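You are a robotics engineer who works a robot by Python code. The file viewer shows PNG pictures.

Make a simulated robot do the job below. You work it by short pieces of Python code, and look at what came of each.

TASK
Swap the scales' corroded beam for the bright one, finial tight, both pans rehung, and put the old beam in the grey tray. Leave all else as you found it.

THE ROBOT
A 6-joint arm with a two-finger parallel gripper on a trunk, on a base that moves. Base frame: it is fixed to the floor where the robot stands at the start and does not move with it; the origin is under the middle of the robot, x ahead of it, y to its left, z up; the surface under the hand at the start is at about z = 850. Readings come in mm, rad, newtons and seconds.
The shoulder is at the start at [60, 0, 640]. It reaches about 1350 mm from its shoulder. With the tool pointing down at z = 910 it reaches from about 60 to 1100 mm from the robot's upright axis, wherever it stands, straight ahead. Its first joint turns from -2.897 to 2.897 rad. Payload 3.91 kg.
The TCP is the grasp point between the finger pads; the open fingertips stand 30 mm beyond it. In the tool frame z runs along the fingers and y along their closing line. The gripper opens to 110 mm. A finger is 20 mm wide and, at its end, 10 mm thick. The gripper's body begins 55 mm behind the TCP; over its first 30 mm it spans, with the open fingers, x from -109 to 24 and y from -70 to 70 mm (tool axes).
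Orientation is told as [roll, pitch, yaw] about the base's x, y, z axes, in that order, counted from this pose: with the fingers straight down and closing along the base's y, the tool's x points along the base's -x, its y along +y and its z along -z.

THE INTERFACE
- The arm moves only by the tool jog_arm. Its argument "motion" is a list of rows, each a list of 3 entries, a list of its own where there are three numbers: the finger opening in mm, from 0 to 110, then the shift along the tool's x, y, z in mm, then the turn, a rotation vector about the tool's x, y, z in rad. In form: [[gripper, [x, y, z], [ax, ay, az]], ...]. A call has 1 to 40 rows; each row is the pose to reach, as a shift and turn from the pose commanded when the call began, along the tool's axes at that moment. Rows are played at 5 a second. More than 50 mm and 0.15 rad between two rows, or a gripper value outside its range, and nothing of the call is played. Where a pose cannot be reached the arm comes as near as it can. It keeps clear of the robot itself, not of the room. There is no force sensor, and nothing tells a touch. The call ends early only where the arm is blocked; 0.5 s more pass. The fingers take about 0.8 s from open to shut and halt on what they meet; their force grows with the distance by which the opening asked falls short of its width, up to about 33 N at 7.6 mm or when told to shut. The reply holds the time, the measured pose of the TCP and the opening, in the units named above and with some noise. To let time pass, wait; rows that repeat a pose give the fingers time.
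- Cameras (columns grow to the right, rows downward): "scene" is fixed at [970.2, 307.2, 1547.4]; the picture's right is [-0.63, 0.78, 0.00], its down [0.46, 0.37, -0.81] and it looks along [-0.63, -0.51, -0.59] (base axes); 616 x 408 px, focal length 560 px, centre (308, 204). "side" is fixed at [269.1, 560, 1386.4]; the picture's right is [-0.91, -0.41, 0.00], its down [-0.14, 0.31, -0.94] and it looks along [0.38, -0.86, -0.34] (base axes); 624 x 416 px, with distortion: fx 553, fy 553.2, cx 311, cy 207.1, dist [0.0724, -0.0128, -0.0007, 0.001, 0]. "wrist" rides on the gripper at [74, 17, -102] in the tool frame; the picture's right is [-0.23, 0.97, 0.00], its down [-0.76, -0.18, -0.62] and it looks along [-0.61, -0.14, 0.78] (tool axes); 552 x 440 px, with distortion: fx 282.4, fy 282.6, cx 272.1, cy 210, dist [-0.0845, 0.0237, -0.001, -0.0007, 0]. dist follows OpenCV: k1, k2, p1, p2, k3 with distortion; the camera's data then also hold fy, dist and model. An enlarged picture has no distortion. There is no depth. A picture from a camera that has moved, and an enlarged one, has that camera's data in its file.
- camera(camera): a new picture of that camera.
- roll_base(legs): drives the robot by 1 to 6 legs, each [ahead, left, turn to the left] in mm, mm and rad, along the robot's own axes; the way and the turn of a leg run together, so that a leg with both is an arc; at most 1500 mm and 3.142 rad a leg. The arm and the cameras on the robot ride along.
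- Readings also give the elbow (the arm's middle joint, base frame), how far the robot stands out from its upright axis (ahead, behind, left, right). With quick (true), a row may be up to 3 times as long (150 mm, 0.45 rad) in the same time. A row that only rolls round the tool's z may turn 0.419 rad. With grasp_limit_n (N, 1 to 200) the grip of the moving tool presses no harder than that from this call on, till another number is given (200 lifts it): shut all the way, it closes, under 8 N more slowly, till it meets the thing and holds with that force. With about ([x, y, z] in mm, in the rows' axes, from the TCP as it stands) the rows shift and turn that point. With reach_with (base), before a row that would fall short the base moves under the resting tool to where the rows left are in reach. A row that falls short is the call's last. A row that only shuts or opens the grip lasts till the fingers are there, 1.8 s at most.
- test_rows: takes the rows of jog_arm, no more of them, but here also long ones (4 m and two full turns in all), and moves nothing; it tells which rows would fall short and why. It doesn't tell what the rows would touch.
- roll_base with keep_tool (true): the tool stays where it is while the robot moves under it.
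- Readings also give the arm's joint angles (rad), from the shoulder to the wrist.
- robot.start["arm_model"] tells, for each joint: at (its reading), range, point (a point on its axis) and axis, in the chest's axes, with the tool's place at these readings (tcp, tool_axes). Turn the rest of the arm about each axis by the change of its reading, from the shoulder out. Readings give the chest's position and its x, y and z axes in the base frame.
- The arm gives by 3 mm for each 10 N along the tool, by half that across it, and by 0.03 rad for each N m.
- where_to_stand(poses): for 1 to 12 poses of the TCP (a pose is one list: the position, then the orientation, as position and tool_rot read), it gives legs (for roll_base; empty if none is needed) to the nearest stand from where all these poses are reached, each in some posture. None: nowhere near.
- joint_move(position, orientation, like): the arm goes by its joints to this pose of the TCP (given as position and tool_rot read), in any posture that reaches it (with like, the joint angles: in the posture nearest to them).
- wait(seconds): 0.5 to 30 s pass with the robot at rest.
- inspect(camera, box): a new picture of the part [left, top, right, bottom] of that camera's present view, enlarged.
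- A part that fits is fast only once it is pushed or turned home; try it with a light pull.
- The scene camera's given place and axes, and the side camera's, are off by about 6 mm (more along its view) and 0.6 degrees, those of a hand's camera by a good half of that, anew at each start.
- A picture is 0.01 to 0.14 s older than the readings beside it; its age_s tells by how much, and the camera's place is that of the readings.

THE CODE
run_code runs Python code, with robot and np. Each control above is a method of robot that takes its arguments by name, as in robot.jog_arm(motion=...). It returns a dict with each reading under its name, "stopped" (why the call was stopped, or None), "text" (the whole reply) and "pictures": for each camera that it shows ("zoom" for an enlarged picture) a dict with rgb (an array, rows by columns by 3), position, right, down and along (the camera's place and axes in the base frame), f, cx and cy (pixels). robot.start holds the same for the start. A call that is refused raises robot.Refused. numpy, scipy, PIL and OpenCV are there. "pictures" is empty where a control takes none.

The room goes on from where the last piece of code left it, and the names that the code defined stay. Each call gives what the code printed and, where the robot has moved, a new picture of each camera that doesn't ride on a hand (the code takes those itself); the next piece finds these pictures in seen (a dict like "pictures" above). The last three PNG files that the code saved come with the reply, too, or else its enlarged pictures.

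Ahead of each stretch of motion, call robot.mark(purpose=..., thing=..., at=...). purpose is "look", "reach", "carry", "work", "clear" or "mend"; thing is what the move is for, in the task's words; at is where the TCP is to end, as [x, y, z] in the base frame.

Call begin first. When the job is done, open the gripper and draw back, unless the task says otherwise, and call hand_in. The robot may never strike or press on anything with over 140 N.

Request:
begin()

```text
The code runs in /workdir/runs/start0.
time_s: 0.0
position: [593.4, 33.0, 1189.6]
tool_rot: [-0.001, 0.002, 0.0]
finger_gap: 110.0
joint angles: [-0.063, -0.068, 0.0, 1.426, 0.0, 1.782, 0.063]
elbow: [63.8, 2.1, 1235.4]
robot x, y, heading: [-0.2, -2.5, 0.0]
stands out: [707.0, 305.0, 305.0, 305.0]
chest position: [61.4, -0.3, 637.9]
chest axes: [[1.0, 0.0, -0.0026], [0.0, 1.0, -0.0001], [0.0026, 0.0001, 1.0]]
at 0 s; pictures: scene, side
```

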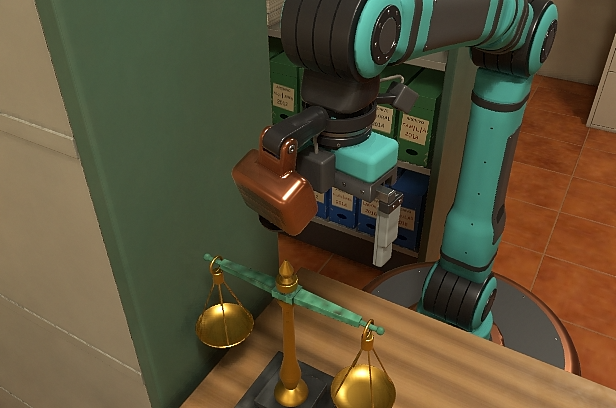

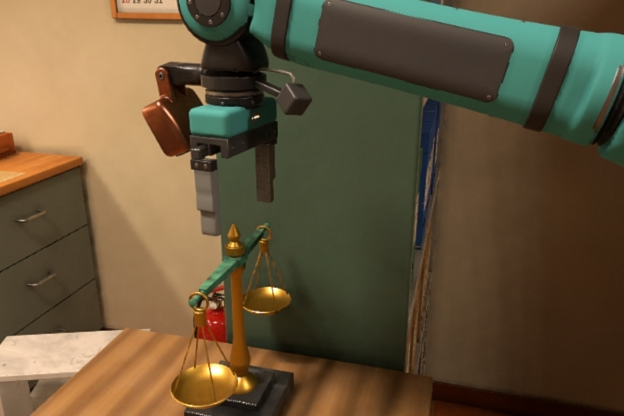

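```python
import numpy as np
from PIL import Image
print({k:v for k,v in robot.start.items() if k not in ('pictures','text')})
print(robot.start['text'])
r=robot.camera(camera='wrist')
print(r['text'])
p=r['pictures']['wrist']
print({k:v for k,v in p.items() if k!='rgb'})
Image.fromarray(p['rgb']).resize((1104,880),Image.LANCZOS).save('w.png')
for k,p in robot.start['pictures'].items():
    print(k,{k:v for k,v in p.items() if k!='rgb'})
```

```text
{'stopped': None, 'time_s': 0.0, 'position': [593.4, 33.0, 1189.6], 'tool_rot': [-0.001, 0.002, 0.0], 'finger_gap': 110.0, 'joint angles': [-0.063, -0.068, 0.0, 1.426, 0.0, 1.782, 0.063], 'elbow': [63.8, 2.1, 1235.4], 'robot x, y, heading': [-0.2, -2.5, 0.0], 'stands out': [707.0, 305.0, 305.0, 305.0], 'chest position': [61.4, -0.3, 637.9], 'chest axes': [[1.0, 0.0, -0.0026], [0.0, 1.0, -0.0001], [0.0026, 0.0001, 1.0]], 'arm_model': {'at': [-0.06213, -0.06842, 0.0, 1.42558, -0.00017, 1.78268, 0.06231], 'range': [[-2.86234, 2.86234], [-1.46608, 2.05949], [0.0, 0.0], [0.03491, 2.56563], [-2.86234, 2.86234], [-2.00713, 2.00713], [-3.00197, 3.00197]], 'point': [[-1.3, -0.1, -149.3], [-1.7, -0.1, 0.7], [-14.3, -0.8, 178.1], [2.4, 0.2, 595.3], [163.1, 10.2, 678.0], [525.9, 32.8, 757.8], [526.2, 32.8, 687.8]], 'axis': [[0.0026, 0.0001, -1.0], [-0.0622, 0.9981, -0.0001], [0.0, 0.0, 0.0], [-0.0622, 0.9981, -0.0001], [0.9748, 0.0607, 0.2145], [-0.0621, 0.9981, -0.0002], [0.0043, 0.0, -1.0]], 'slides': [False, False, False, False, False, False, False], 'tcp': [526.8, 32.8, 552.8], 'tool_axes': [[-1.0, 0.0001, -0.0043], [0.0001, 1.0, 0.0], [0.0043, 0.0, -1.0]]}}
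time_s: 0.0
position: [593.4, 33.0, 1189.6]
tool_rot: [-0.001, 0.002, 0.0]
finger_gap: 110.0
joint angles: [-0.063, -0.068, 0.0, 1.426, 0.0, 1.782, 0.063]
elbow: [63.8, 2.1, 1235.4]
robot x, y, heading: [-0.2, -2.5, 0.0]
stands out: [707.0, 305.0, 305.0, 305.0]
chest position: [61.4, -0.3, 637.9]
chest axes: [[1.0, 0.0, -0.0026], [0.0, 1.0, -0.0001], [0.0026, 0.0001, 1.0]]
taken
{'position': array([ 519.8,   49.1, 1291.2]), 'right': array([2.262e-01, 9.741e-01, 2.000e-04]), 'down': array([ 0.7625, -0.1772,  0.6222]), 'along': array([ 0.6062, -0.1406, -0.7828]), 'f': 282.4, 'cx': 272.1, 'cy': 210.0, 'fy': 282.6, 'dist': array([-0.0845,  0.0237, -0.001 , -0.0007,  0.    ]), 'model': 'radial', 'age_s': 0.033}
scene {'position': array([ 970.2,  307.2, 1547.4]), 'right': array([-0.6292,  0.7773,  0.    ]), 'down': array([ 0.4572,  0.3701, -0.8087]), 'along': array([-0.6286, -0.5088, -0.5882]), 'f': 560.5, 'cx': 308.0, 'cy': 204.0, 'age_s': 0.102}
wrist {'position': array([ 519.8,   49.1, 1291.2]), 'right': array([2.262e-01, 9.741e-01, 2.000e-04]), 'down': array([ 0.7625, -0.1772,  0.6222]), 'along': array([ 0.6062, -0.1406, -0.7828]), 'f': 282.4, 'cx': 272.1, 'cy': 210.0, 'fy': 282.6, 'dist': array([-0.0845,  0.0237, -0.001 , -0.0007,  0.    ]), 'model': 'radial', 'age_s': 0.033}
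side {'position': array([ 269.1,  560. , 1386.4]), 'right': array([-0.9128, -0.4085,  0.    ]), 'down': array([-0.1382,  0.3087, -0.9411]), 'along': array([ 0.3844, -0.859 , -0.3382]), 'f': 553.0, 'cx': 311.0, 'cy': 207.1, 'fy': 553.2, 'dist': array([ 0.0724, -0.0128, -0.0007,  0.001 ,  0.    ]), 'model': 'radial', 'age_s': 0.052}
at 0 s; pictures: w.png
```

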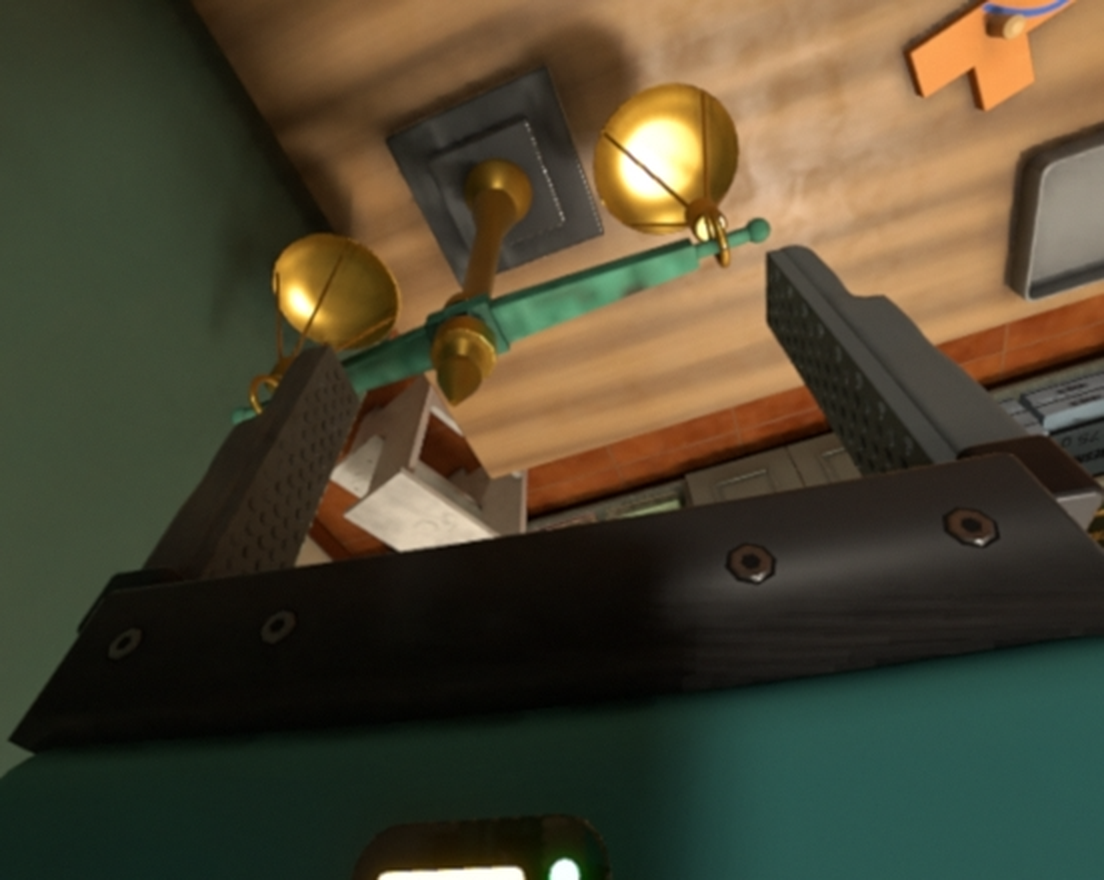

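```python
import cv2
def zoom(cam,box,name=None):
    r=robot.inspect(camera=cam,box=box)
    p=r['pictures']['zoom']
    if name: Image.fromarray(p['rgb']).save(name)
    return p
z1=zoom('scene',[180,230,410,408],'a.png')
z2=zoom('side',[150,210,320,416],'b.png')
z3=zoom('wrist',[100,20,400,240],'c.png')
for z in (z1,z2,z3): print(z['rgb'].shape,{k:v for k,v in z.items() if k!='rgb'})
```

```text
(408, 616, 3) {'position': array([ 970.2,  307.2, 1547.4]), 'right': array([-0.6292,  0.7773,  0.    ]), 'down': array([ 0.4572,  0.3701, -0.8087]), 'along': array([-0.6286, -0.5088, -0.5882]), 'f': 1284.7, 'cx': 337.8, 'cy': -59.6, 'age_s': 0.102}
(414, 624, 3) {'position': array([ 269.1,  560. , 1386.4]), 'right': array([-0.9128, -0.4085,  0.    ]), 'down': array([-0.1382,  0.3087, -0.9411]), 'along': array([ 0.3844, -0.859 , -0.3382]), 'f': 1121.8, 'cx': 465.3, 'cy': -6.0, 'age_s': 0.052}
(443, 552, 3) {'position': array([ 519.8,   49.1, 1291.2]), 'right': array([2.262e-01, 9.741e-01, 2.000e-04]), 'down': array([ 0.7625, -0.1772,  0.6222]), 'along': array([ 0.6062, -0.1406, -0.7828]), 'f': 492.5, 'cx': 317.3, 'cy': 369.4, 'age_s': 0.033}
at 0 s; pictures: a.png, b.png, c.png
```

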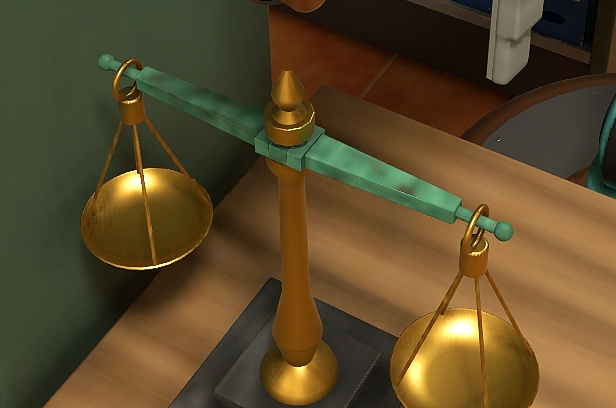

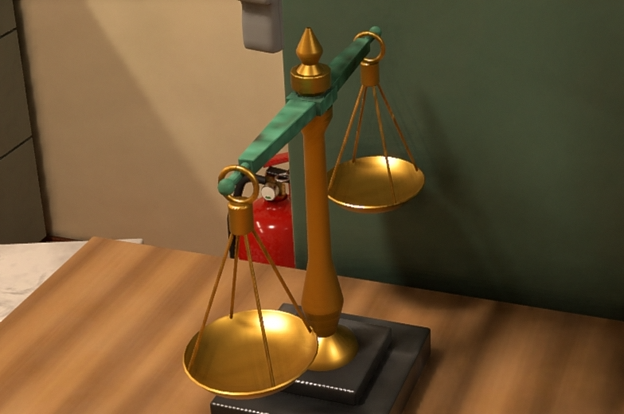

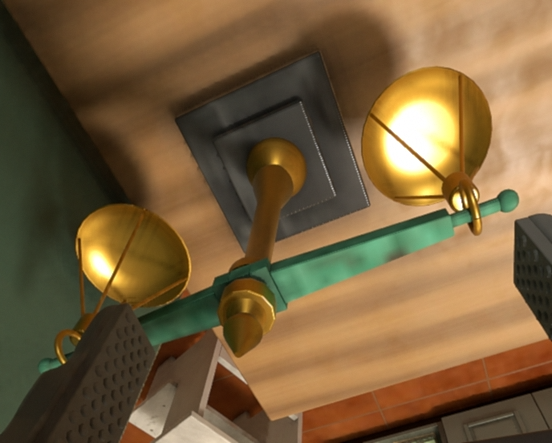

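```python
zs_fin=zoom('scene',[250,250,340,310],'a.png')
zs_R=zoom('scene',[335,305,415,365],'b.png')
zs_L=zoom('scene',[185,240,265,300],'c.png')
for z in (zs_fin,zs_R,zs_L): print(z['rgb'].shape,{k:v for k,v in z.items() if k in('f','cx','cy')})
```

```text
(408, 616, 3) {'f': 3811.3, 'cx': 396.4, 'cy': -312.8}
(408, 616, 3) {'f': 3811.3, 'cx': -147.6, 'cy': -686.8}
(408, 616, 3) {'f': 3811.3, 'cx': 872.4, 'cy': -244.8}
at 0 s; pictures: a.png, b.png, c.png
```

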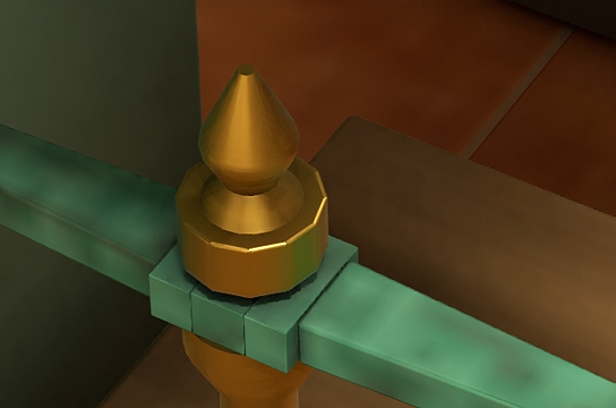

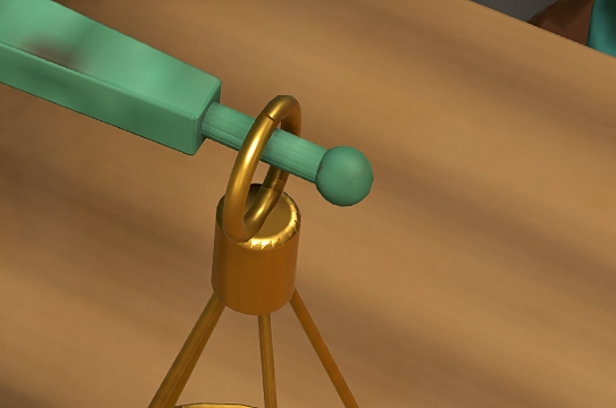

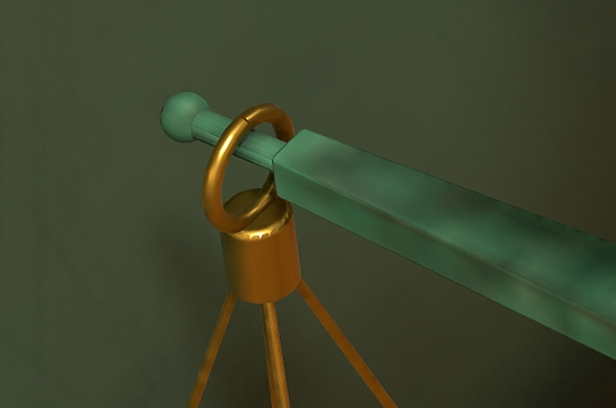

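```python
zd_fin=zoom('side',[200,215,290,275],'a.png')
zd_R=zoom('side',[160,275,250,335],'b.png')
zw_r=zoom('wrist',[400,0,552,160],'c.png')
for z in (zd_fin,zd_R,zw_r): print(z['rgb'].shape,{k:v for k,v in z.items() if k in('f','cx','cy')})
```

```text
(414, 624, 3) {'f': 3821.0, 'cx': 767.2, 'cy': -54.6}
(414, 624, 3) {'f': 3826.1, 'cx': 1041.9, 'cy': -467.5}
(443, 552, 3) {'f': 713.2, 'cx': -242.4, 'cy': 571.4}
at 0 s; pictures: a.png, b.png, c.png
```

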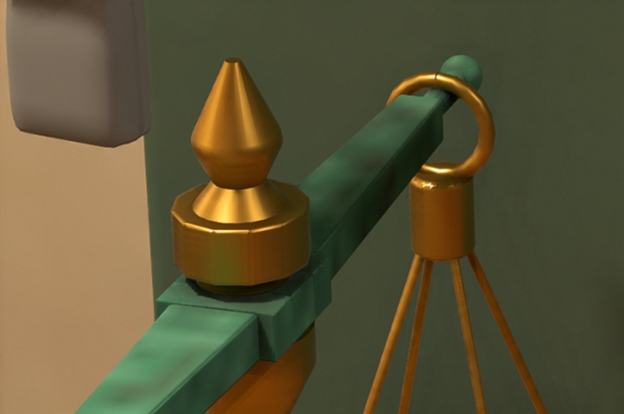

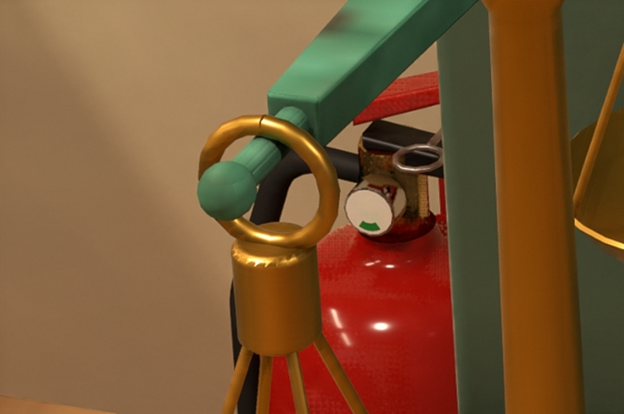

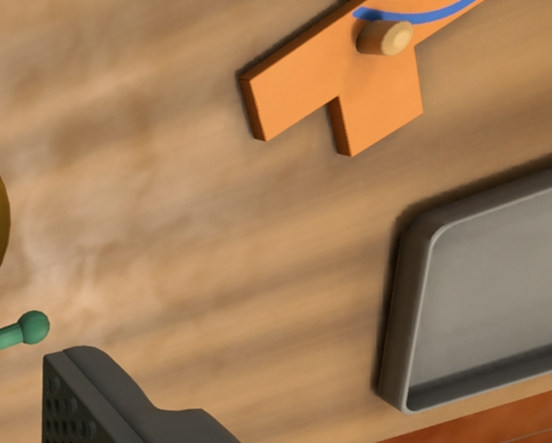

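```python
def ray(p,u,v):
    fx=p['f']; fy=p.get('fy',fx)
    if 'dist' in p and p['dist'] is not None:
        K=np.array([[fx,0,p['cx']],[0,fy,p['cy']],[0,0,1.]])
        x,y=cv2.undistortPointsIter(np.array([[[u,v]]],float),K,np.array(p['dist'],float),None,None,(cv2.TERM_CRITERIA_COUNT|cv2.TERM_CRITERIA_EPS,100,1e-9))[0,0]
    else:
        x=(u-p['cx'])/fx; y=(v-p['cy'])/fy
    d=np.array(p['along'])+x*np.array(p['right'])+y*np.array(p['down'])
    return np.array(p['position'],float),d/np.linalg.norm(d)
def tri(*obs):
    A=np.zeros((3,3));b=np.zeros(3);rs=[]
    for p,u,v in obs:
        o,d=ray(p,u,v);M=np.eye(3)-np.outer(d,d);A+=M;b+=M@o;rs.append((o,M))
    X=np.linalg.solve(A,b)
    return X.round(1),[round(float(np.linalg.norm(M@(X-o))),1) for o,M in rs]
def onz(p,u,v,z):
    o,d=ray(p,u,v);return (o+d*(z-o[2])/d[2]).round(1)
def proj(p,X):
    X=np.array(X,float)-np.array(p['position'])
    x=X@p['right']/(X@p['along']);y=X@p['down']/(X@p['along'])
    if 'dist' in p and p['dist'] is not None:
        k1,k2,p1,p2,k3=p['dist'];r2=x*x+y*y;s=1+k1*r2+k2*r2*r2+k3*r2**3
        x,y=x*s+2*p1*x*y+p2*(r2+2*x*x),y*s+p1*(r2+2*y*y)+2*p2*x*y
    return np.array([p['cx']+p['f']*x,p['cy']+p.get('fy',p['f'])*y])
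print('tip',tri((zs_fin,246,69),(zd_fin,233,60)),tri((zs_fin,246,69),(zd_fin,233,60),(z3,238,356)))
print('ballR',tri((zs_R,344,176),(zd_R,227,190)),tri((zs_R,344,176),(zd_R,227,190),(z3,508,201)))
print('ballL',tri((zs_L,185,117),(zd_fin,461,75)),tri((zs_L,185,117),(zd_fin,461,75),(z3,46,367)))
print('ringtopR',tri((zs_R,272,116),(zd_R,262,121)))
print('ringtopL',tri((zs_L,247,119),(zd_fin,436,77)))
w0=robot.start['pictures']['wrist']
for n,(u,v) in dict(tray1=(1020,160),tray2=(1025,298),or1=(908,55),or2=(985,108),corner=(490,477),edge=(1104,295),edgeL=(190,0),base1=(388,140),base2=(545,68),base3=(603,232),top1=(552,0),top2=(1104,0)).items():
    print(n,onz(w0,u/2,v/2,850))
s0=robot.start['pictures']['scene'];d0=robot.start['pictures']['side']
print('scene',[onz(s0,u,v,850) for u,v in[(305,268),(616,390),(180,408),(616,408)]])
print('side',[onz(d0,u,v,850) for u,v in[(127,329),(432,377),(432,416),(40,416)]])
```

```text
tip (array([ 626.2,   -1.6, 1130.5]), [3.7, 3.7]) (array([ 627.3,   -5. , 1130.7]), [3.6, 5.4, 4.6])
ballR (array([ 608.2,  115.5, 1082.1]), [4.4, 4.4]) (array([ 609.5,  113.7, 1081.5]), [4.6, 4.9, 2.5])
ballL (array([ 643.2, -118. , 1082.2]), [3.4, 3.4]) (array([ 643.7, -122. , 1083.1]), [2.8, 6.1, 6.0])
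ringtopR (array([ 609.9,  102.6, 1088. ]), [4.6, 4.6])
ringtopL (array([ 640.9, -103.3, 1087.8]), [3.8, 3.8])
tray1 [696.8 382.9 850. ]
tray2 [823.7 420.9 850. ]
or1 [607.1 285.4 850. ]
or2 [653.  346.9 850. ]
corner [ 925.2 -105.4  850. ]
edge [836.4 494.4 850. ]
edgeL [ 468.9 -176.   850. ]
base1 [582.1 -82.1 850. ]
base2 [563.7  39.7 850. ]
base3 [686.2  58.6 850. ]
top1 [526.6  52.9 850. ]
top2 [601.7 409.5 850. ]
scene [array([ 383. , -175.2,  850. ]), array([300.4, 340.7, 850. ]), array([ 718.5, -128.7,  850. ]), array([331.7, 349.1, 850. ])]
side [array([915.5, -88.3, 850. ]), array([ 393.4, -173.1,  850. ]), array([374.8, -87.6, 850. ]), array([872.1, 130.4, 850. ])]
at 0 s; pictures: none, as the robot has not moved
```

```python
gs=zoom('scene',[320,170,440,275],'a.png')
gd=zoom('side',[170,130,310,240],'b.png')
gw=zoom('wrist',[340,100,500,250],'c.png')
for z in (gs,gd,gw): print(z['rgb'].shape,{k:v for k,v in z.items() if k in('f','cx','cy')})
from scipy.spatial.transform import Rotation as Rot
R0=np.diag([-1.,1,-1])
def pose(r):
    return np.array(r['position'],float), Rot.from_euler('xyz',r['tool_rot']).as_matrix()@R0
P,R=pose(robot.start)
for sy in (1,-1):
  for x in (10,-10):
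    for y in (55,65):
        X=P+R@np.array([x,sy*y,30.])
        print(x,sy*y,proj(gs,X).round(),proj(gd,X).round(),proj(gw,X).round(),(proj(w0,X)*2).round())
```

```text
(408, 616, 3) {'f': 2177.9, 'cx': 28.2, 'cy': 132.1}
(414, 624, 3) {'f': 2084.2, 'cx': 578.3, 'cy': 290.0}
(443, 552, 3) {'f': 788.4, 'cx': -157.2, 'cy': 324.6}
10 55 [301. 340.] [253. 374.] [145.  91.] [757. 255.]
10 65 [333. 356.] [234. 386.] [205.  78.] [798. 247.]
-10 55 [259. 380.] [195. 364.] [145. 191.] [757. 326.]
-10 65 [291. 396.] [176. 376.] [200. 180.] [795. 318.]
10 -55 [-14. 183.] [432. 261.] [-443.  216.] [342. 343.]
10 -65 [-40. 170.] [445. 252.] [-491.  227.] [309. 351.]
-10 -55 [-59. 216.] [379. 253.] [-400.  298.] [371. 401.]
-10 -65 [-85. 202.] [394. 245.] [-445.  307.] [340. 407.]
at 0 s; pictures: a.png, b.png, c.png
```

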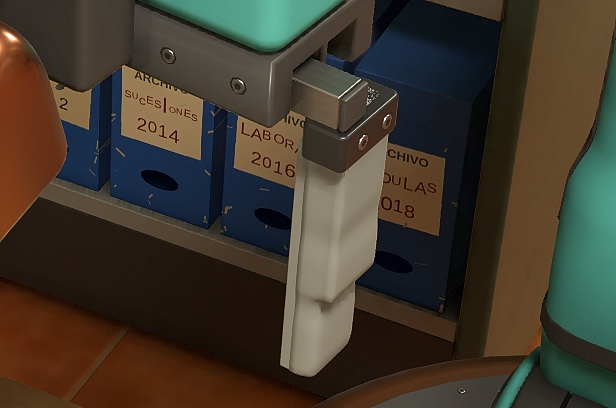

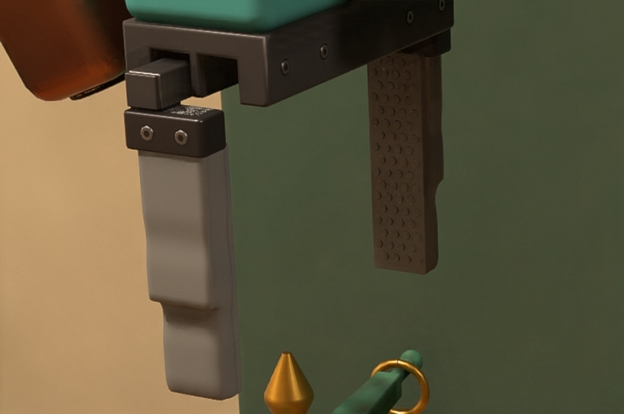

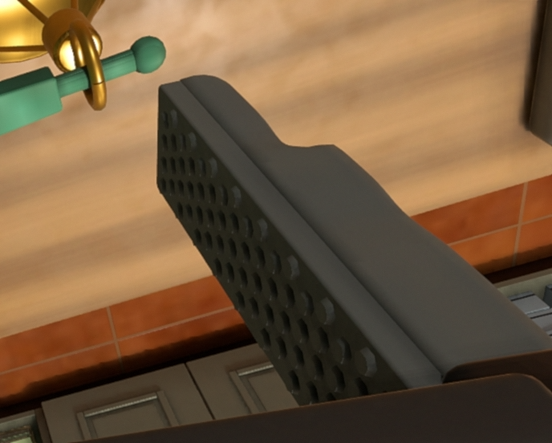

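```python
gw2=zoom('wrist',[105,160,215,250],'a.png')
gw3=zoom('wrist',[190,130,290,210],'b.png')
gw4=zoom('wrist',[325,85,425,165],'c.png')
for z in (gw2,gw3,gw4): print(z['rgb'].shape,{k:v for k,v in z.items() if k in('f','cx','cy')})
```

```text
(443, 552, 3) {'f': 1351.6, 'cx': 824.5, 'cy': 245.4}
(443, 552, 3) {'f': 1541.4, 'cx': 453.6, 'cy': 442.2}
(443, 552, 3) {'f': 1473.5, 'cx': -277.8, 'cy': 677.5}
at 0 s; pictures: a.png, b.png, c.png
```

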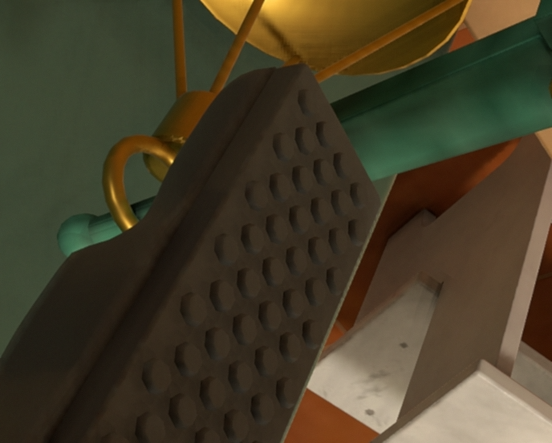

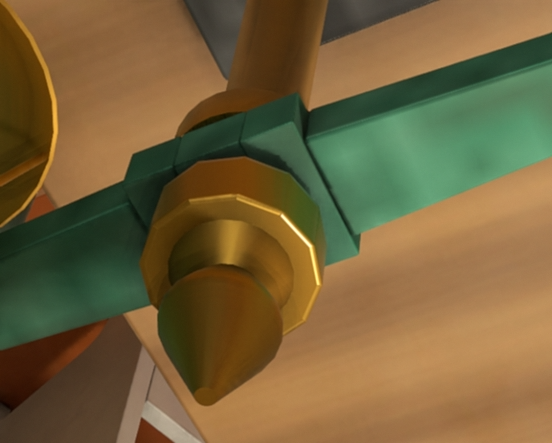

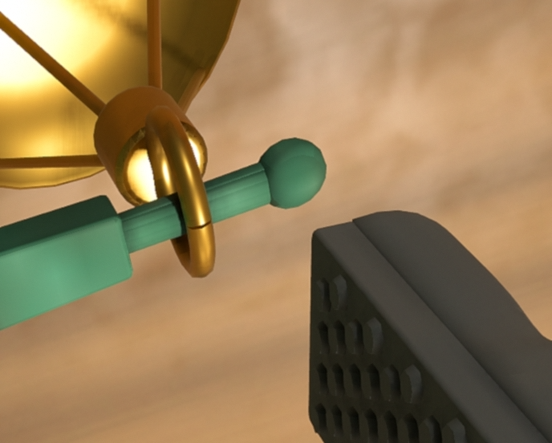

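```python
bs=zoom('scene',[225,330,345,408],'a.png')
bd=zoom('side',[165,335,305,416],'b.png')
bw=zoom('wrist',[180,25,320,150],'c.png')
for z in (bs,bd,bw): print(z['rgb'].shape,{k:v for k,v in z.items() if k in('f','cx','cy')})
```

```text
(408, 616, 3) {'f': 2877.2, 'cx': 426.1, 'cy': -639.2}
(414, 624, 3) {'f': 2484.7, 'cx': 651.0, 'cy': -526.8}
(443, 552, 3) {'f': 947.2, 'cx': 353.0, 'cy': 644.6}
at 0 s; pictures: a.png, b.png, c.png
```

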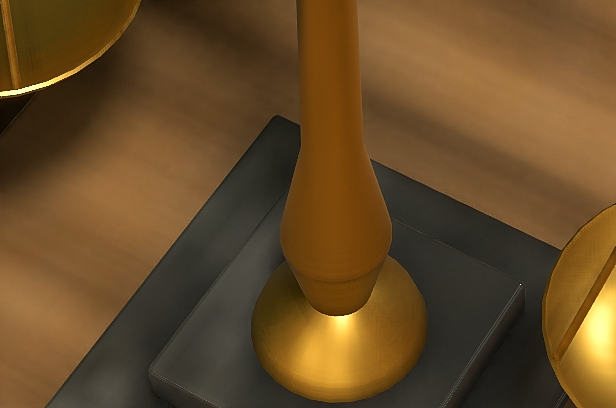

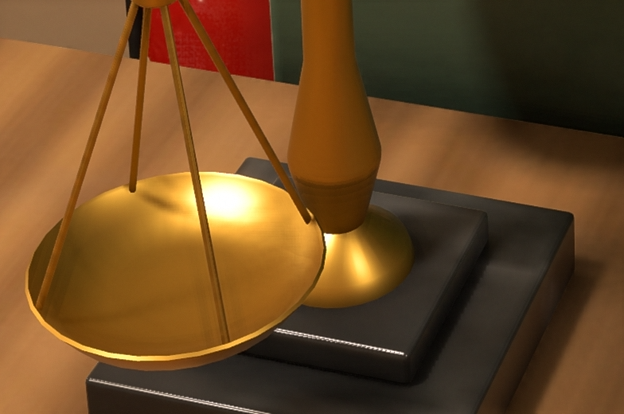

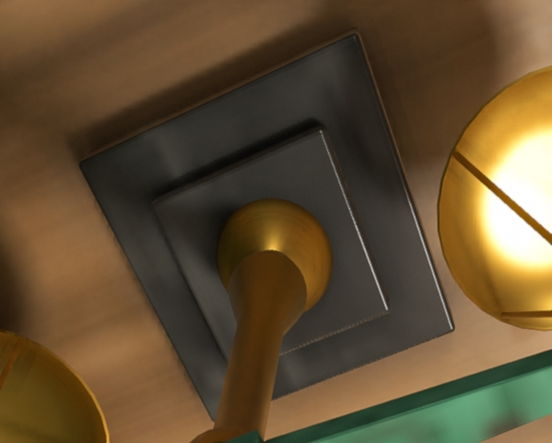

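```python
from scipy.optimize import least_squares
CAL={'scene':np.zeros(6),'side':np.zeros(6),'wrist':np.zeros(6)}
def camof(p):
    pos=np.array(p['position'])
    if np.linalg.norm(pos-[970.2,307.2,1547.4])<1: return 'scene'
    if np.linalg.norm(pos-[269.1,560,1386.4])<1: return 'side'
    return 'wrist'
def corr(p,c=None):
    c=CAL[camof(p)] if c is None else c
    M=np.array([p['right'],p['down'],p['along']],float).T
    U,_,Vt=np.linalg.svd(M);M=U@Vt
    q={k:v for k,v in p.items()}
    q['position']=np.array(p['position'])+M@c[:3]
    M2=M@Rot.from_rotvec(c[3:]).as_matrix()
    q['right'],q['down'],q['along']=M2.T
    return q
OBS={
'tip':[(zs_fin,246,69),(zd_fin,233,60),(gw3,205,396)],
'ballR':[(zs_R,344.5,176),(zd_R,227,190),(gw4,293,173)],
'ballL':[(zs_L,185,117),(zd_fin,461,76),(gw2,83,238)],
'lo_nm':[(bs,277,116),(bd,573,213),(bw,80,164)],
'up_np':[(bs,523,284),(bd,410,355),(bw,321,129)],
'up_nm':[(bd,486,212),(bw,153,202)],
'lo_fp':[(bd,88,378),(bw,453,329)],
'hub_np':[(zs_fin,358,249),(zd_fin,273,317),(gw3,294,120)],
'hub_fp':[(zs_fin,287,335),(zd_fin,157,301),(gw3,358,253)],
'hub_npb':[(zd_fin,274,361),(gw3,299,93)],
'tab_nm':[(zs_fin,353,116),(d0,432,377)],
'tab_fm':[(z2,93,237),(z3,272,419)],
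}
P0,Rt0=pose(robot.start)
KN=[(P0+Rt0@np.array(t,float),o) for t,o in [((10,55,30),(gw4,313,229)),((-10,55,30),(gw4,308,424)),((10,-55,30),(gw2,305,62)),((-10,-55,30),(gw2,383,197)),
 ((10,-55,30),(gd,426,275)),((-10,-55,30),(gd,374,267)),((-10,55,30),(gs,279,365)),((10,55,30),(gd,239,394))]]
def resid(p,c,X,u,v):
    q=corr(p,c);dist=np.linalg.norm(X-q['position'])
    return (proj(q,X)-[u,v])/p['f']*dist
def BA(OBS,KN,extra=None,sig=0.4,verbose=True):
    names=list(OBS);cams=['scene','side','wrist']
    x0=np.concatenate([CAL[c] for c in cams]+[tri(*[(corr(p),u,v) for p,u,v in OBS[n]])[0] for n in names])
    def f(x):
        C={c:x[6*i:6*i+6] for i,c in enumerate(cams)};r=[]
        pts={n:x[18+3*i:21+3*i] for i,n in enumerate(names)}
        for n in names:
            s=sig*(3 if n.startswith(('tab','lo','up')) else 1)
            for p,u,v in OBS[n]: r+=list(resid(p,C[camof(p)],pts[n],u,v)/s)
        for X,(p,u,v) in KN: r+=list(resid(p,C[camof(p)],X,u,v)/0.7)
        for c in cams:
            k=0.6 if c=='wrist' else 1
            r+=list(C[c][:3]/(np.array([4,4,6])*k))+list(C[c][3:]/(0.007*k))
        if extra: r+=list(extra(pts))
        return np.array(r)
    s=least_squares(f,x0,x_scale=np.concatenate([[1,1,1,.002,.002,.002]]*3+[np.ones(3*len(names))]),loss='soft_l1',f_scale=2)
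    x=s.x
    for i,c in enumerate(cams): CAL[c]=x[6*i:6*i+6]
    pts={n:x[18+3*i:21+3*i] for i,n in enumerate(names)}
    if verbose:
        for c in cams: print(c,CAL[c][:3].round(1),CAL[c][3:].round(4))
        for n in names: print(n,pts[n].round(1),[resid(p,CAL[camof(p)],pts[n],u,v).round(1).tolist() for p,u,v in OBS[n]])
        print([resid(p,CAL[camof(p)],X,u,v).round(1).tolist() for X,(p,u,v) in KN])
    return pts
def ex(p):
    m=(p['ballR']+p['ballL'])/2
    return [(p['tab_nm'][2]-p['tab_fm'][2])/1.5,(m[0]-p['tip'][0])/0.7,(m[1]-p['tip'][1])/0.7,(p['ballR'][2]-p['ballL'][2])/2]
pts=BA(OBS,KN,ex)
```

```text
scene [-1.9  1.7 -4.4] [-0.0017 -0.006   0.0046]
side [ 2.  -3.4  9.6] [ 0.0023 -0.0011 -0.0002]
wrist [ 0.3 -0.7  6.9] [ 0.0005  0.0014 -0.0006]
tip [ 629.6   -7.9 1130. ] [[0.0, -0.0], [0.0, 0.1], [-0.0, 0.1]]
ballR [ 611.9  109.7 1081.6] [[0.1, -0.0], [-0.0, 0.0], [-0.1, 0.0]]
ballL [ 647.3 -125.5 1081.6] [[-0.1, -0.1], [-0.0, -0.1], [0.1, -0.1]]
lo_nm [580.6 -74.4 876.6] [[-0.0, 0.1], [-0.4, -0.1], [-0.2, -0.3]]
up_np [588.1  21.6 888. ] [[-0.1, 0.0], [-0.4, -0.1], [-0.2, -0.4]]
up_nm [598.3 -48.1 889.2] [[0.3, 0.0], [0.2, 0.2]]
lo_fp [678.8  57.9 876.2] [[0.1, 0.0], [0.0, 0.1]]
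hub_np [ 616.     4.1 1085.8] [[0.1, 0.1], [0.0, -0.1], [-0.1, 0.0]]
hub_fp [ 639.     7.4 1086. ] [[-0.1, -0.1], [-0.1, 0.0], [0.1, -0.1]]
hub_npb [ 616.2    4.2 1076.8] [[0.0, 0.0], [0.0, 0.0]]
tab_nm [ 396.9 -183.   852.4] [[-0.0, -0.0], [0.0, 0.0]]
tab_fm [922.1 -99.5 852.3] [[0.4, 0.2], [0.2, 0.4]]
[[-0.1, -0.2], [-0.0, 0.0], [0.1, -0.5], [0.2, 0.9], [-0.1, 0.2], [-0.4, 0.2], [-0.1, 0.4], [1.2, -0.6]]
at 0 s; pictures: none, as the robot has not moved
```

```python
def T(*obs): return tri(*[(corr(p),u,v) for p,u,v in obs])
def Z(p,u,v,z): return onz(corr(p),u,v,z)
def PJ(p,X): return proj(corr(p),X)
post=(pts['ballR']+pts['ballL'])/2
ea=(pts['ballR']-pts['ballL']);ea[2]=0;ea/=np.linalg.norm(ea);ez=np.array([0,0,1.]);eb=np.cross(ea,ez)
yawS=np.arctan2(eb[1],eb[0]);print(post,ea,eb,yawS)
def S(b,a,z): return np.array([post[0],post[1],0])+b*eb+a*ea+z*ez
def toS(X): d=np.array(X)-[post[0],post[1],0];return np.array([d@eb,d@ea,d[2]]).round(1)
print('seamR',toS(T((zs_R,272,116),(zd_R,262,121),(gw4,199,226))[0]))
print('seamL',toS(T((zs_L,247,119),(zd_fin,436,77))[0]))
def circ(c,r,n,N=48):
    n=np.array(n,float);n/=np.linalg.norm(n);u=np.cross(n,[0.3,0.5,0.81]);u/=np.linalg.norm(u);v=np.cross(n,u)
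    t=np.linspace(0,2*np.pi,N+1);return np.array(c)+r*(np.outer(np.cos(t),u)+np.outer(np.sin(t),v))
def overlay(p,curves,name=None,scale=2):
    im=cv2.resize(np.ascontiguousarray(p['rgb']),None,fx=scale,fy=scale,interpolation=cv2.INTER_CUBIC)
    q=corr(p)
    cols=[(255,0,0),(0,255,255),(255,0,255),(255,255,255),(0,0,255)]
    for i,c in enumerate(curves):
        c=np.atleast_2d(c)
        uv=np.array([(proj(q,X)+0.5)*scale-0.5 for X in c])
        if len(uv)==1: cv2.drawMarker(im,tuple(int(round(t)) for t in uv[0]),cols[i%5],cv2.MARKER_CROSS,12,1)
        else: cv2.polylines(im,[np.round(uv*16).astype(np.int32)],False,cols[i%5],1,cv2.LINE_AA,4)
    if name: Image.fromarray(im).save(name)
    return im
def panmodel(c,yaw=None):
    c=np.array(c,float);n=ea
    return [circ(c,11.5,n),circ(c,8.5,n),circ(c-ez*11,7,ez),circ(c-ez*26,7,ez)]
cv=panmodel(S(0,104.5,1076))+panmodel(S(0,-104.5,1076))+[circ(S(0,0,z),r,ez) for z,r in[(1089,11.5),(1099,11.5),(1112,7.5)]]
overlay(zs_R,cv,'a.png');overlay(zd_R,cv,'b.png');overlay(zd_fin,cv,'c.png');
```

```text
[ 629.61533695   -7.91655082 1081.59574516] [-0.14881236  0.98886545  0.        ] [ 0.98886545  0.14881236 -0.        ] 0.14936714764529377
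seamR [-2.0000e-01  1.0520e+02  1.0872e+03]
seamL [-2.0000e-01 -1.0380e+02  1.0873e+03]
at 0 s; pictures: a.png, b.png, c.png
```

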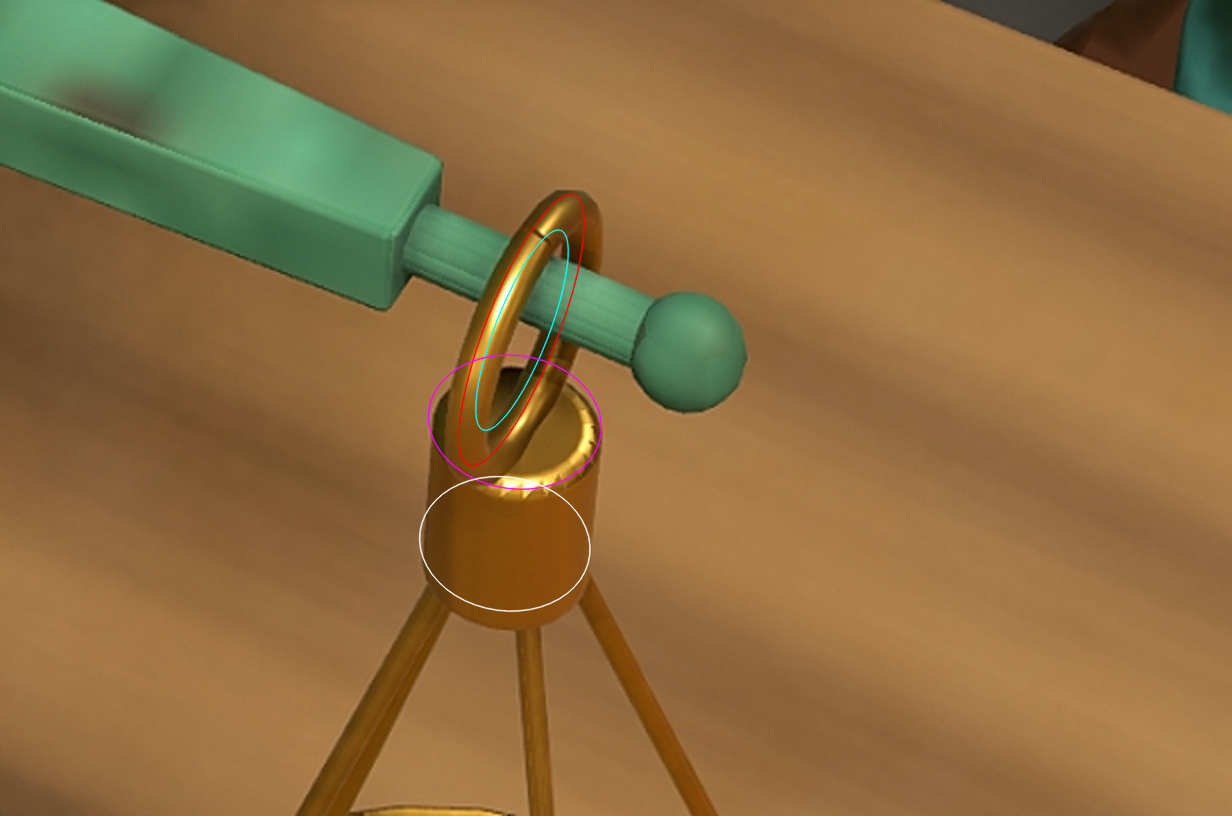

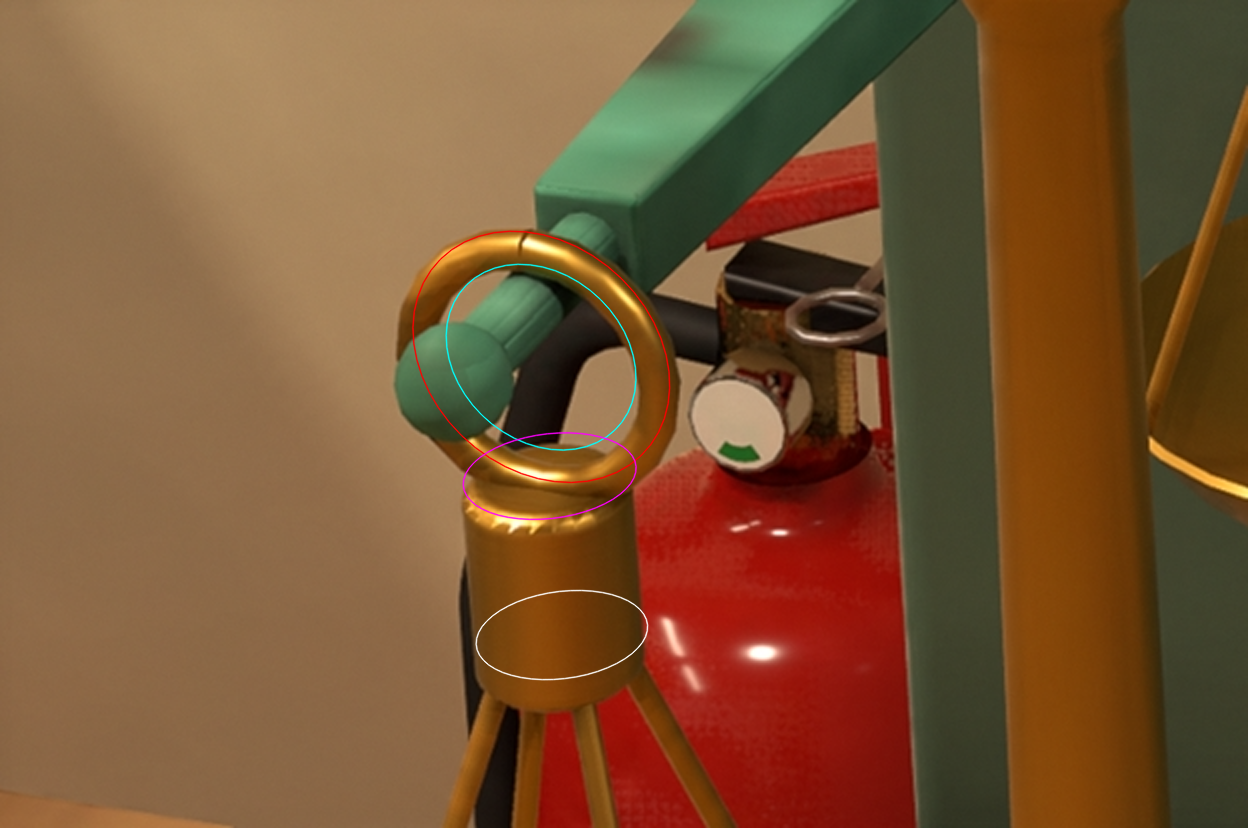

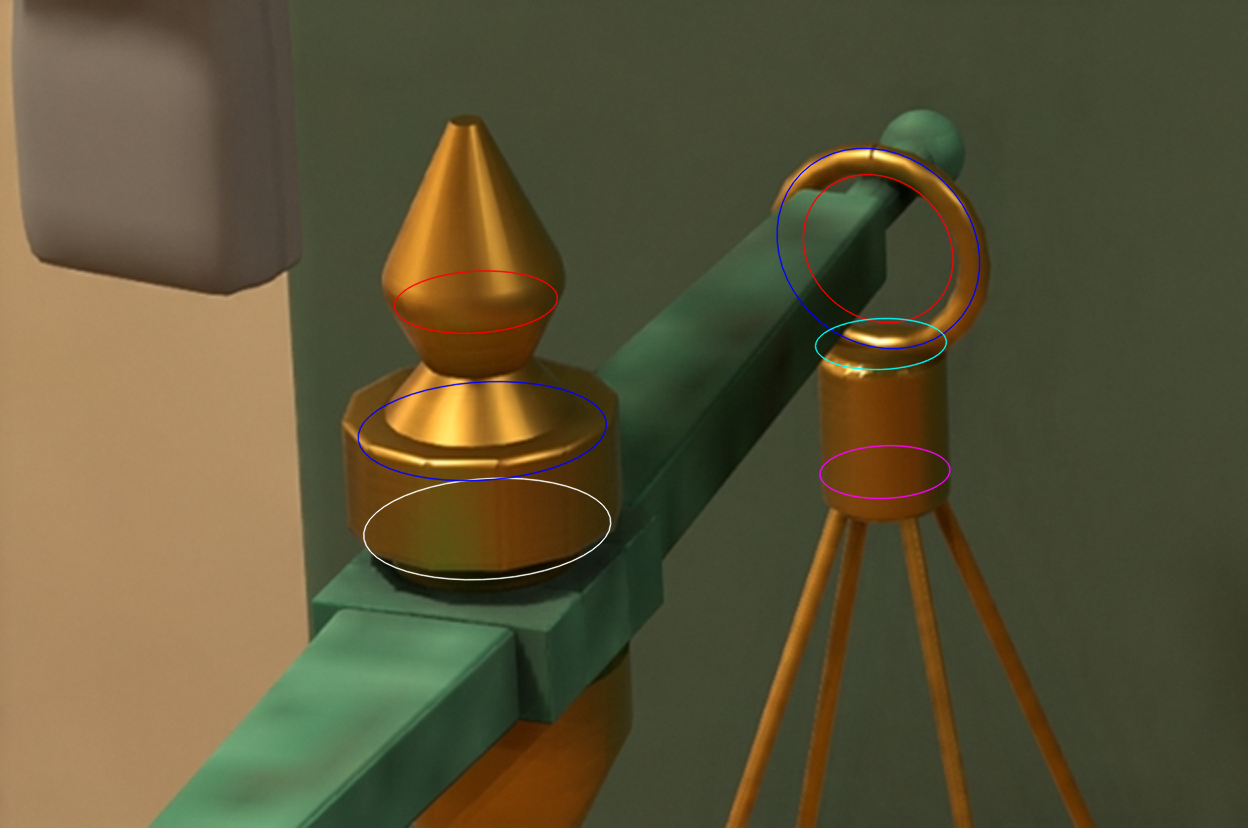

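```python
def vline(*obs):
    A=[];b=[]
    for p,u,v in obs:
        o,d=ray(corr(p),u,v);n=np.array([-d[1],d[0]]);n/=np.linalg.norm(n);A.append(n);b.append(n@o[:2])
    return np.linalg.lstsq(np.array(A),np.array(b),rcond=None)[0]
for nm,o in dict(near=[(s0,271,120),(s0,279,260),(d0,421,100),(d0,408,370)],far=[(s0,80,170),(s0,150,408),(d0,222,160),(d0,230,340)]).items():
    x=vline(*o);print(nm,x.round(1),toS([*x,0]))
cv=[]
for a in (104.8,-104):
    cv+=[circ(S(0,a,975),42,ez),circ(S(0,a,962),15,ez),circ(S(0,a,1075.3),12.3,ea)]
overlay(z1,cv,'a.png');overlay(z2,cv,'b.png');overlay(z3,cv,'c.png');
```

```text
near [ 441.2 -197.7] [-214.5 -159.6    0. ]
far [ 751.8 -171.1] [  96.6 -179.5    0. ]
at 0 s; pictures: a.png, b.png, c.png
```

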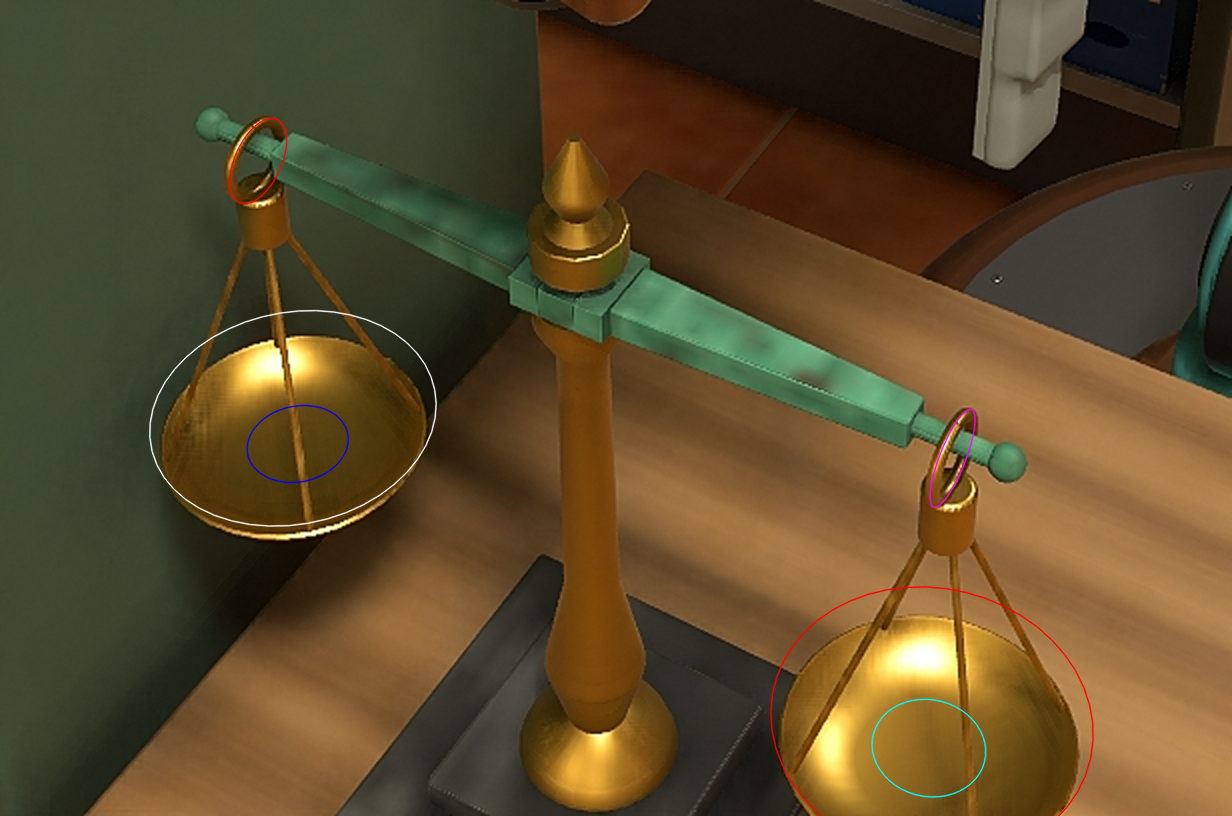

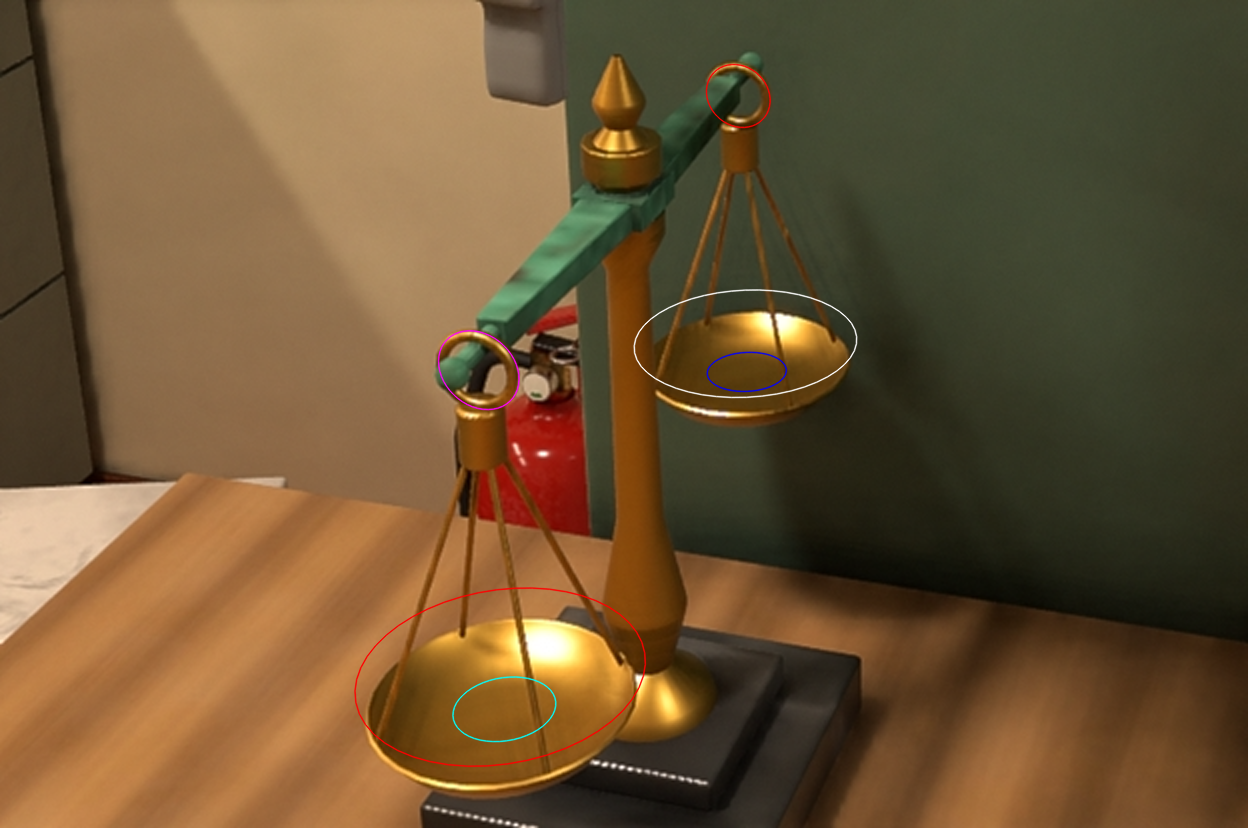

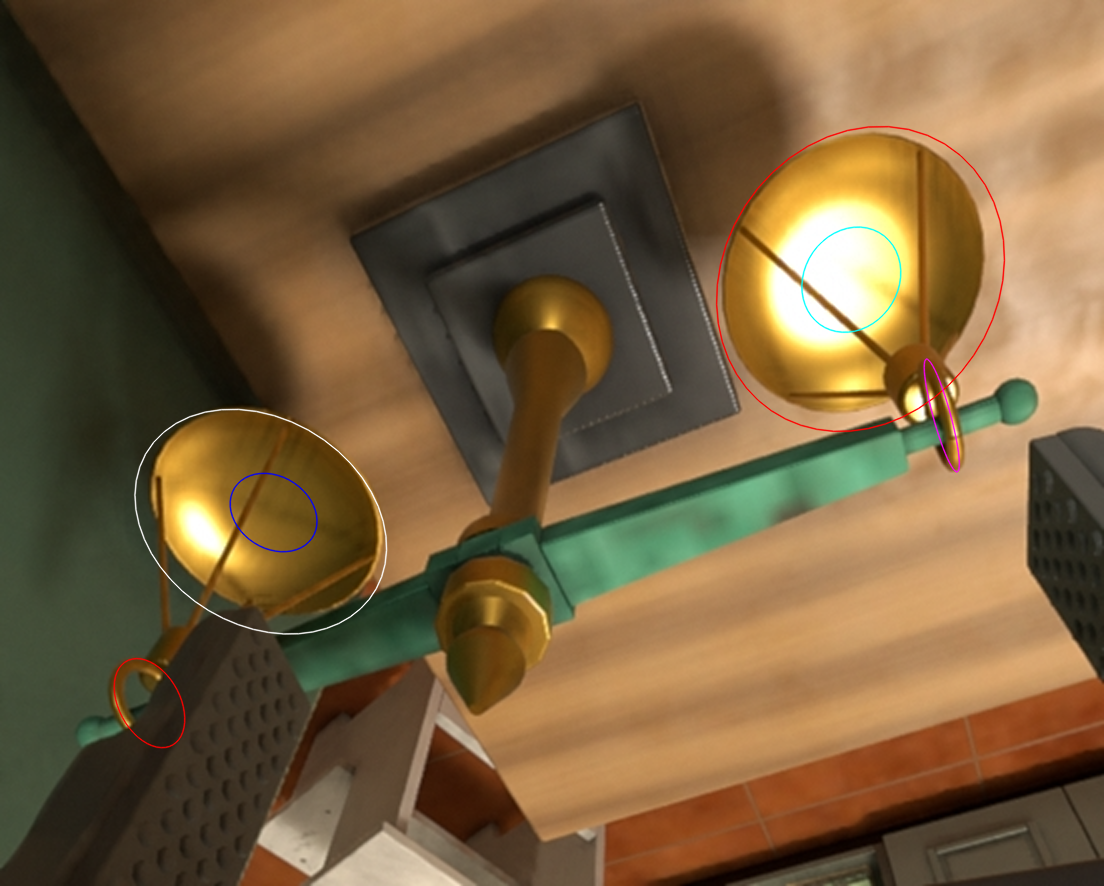

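```python
e1=zoom('scene',[0,0,330,408],'a.png')
e2=zoom('side',[340,80,500,416],'b.png')
e3=zoom('wrist',[0,0,280,330],'c.png')
for z in (e1,e2,e3): print(z['rgb'].shape,{k:v for k,v in z.items() if k in('f','cx','cy')})
for z,n in ((e1,'a.png'),(e2,'b.png'),(e3,'c.png')):
    im=cv2.resize(z['rgb'],None,fx=2,fy=2,interpolation=cv2.INTER_CUBIC).astype(float)
    Image.fromarray((255*(im/255)**0.6).astype(np.uint8)).save(n)
```

```text
(408, 616, 3) {'f': 560.5, 'cx': 308.0, 'cy': 204.0}
(414, 624, 3) {'f': 686.5, 'cx': 232.1, 'cy': 156.9}
(443, 552, 3) {'f': 352.6, 'cx': 392.6, 'cy': 281.6}
at 0 s; pictures: a.png, b.png, c.png
```

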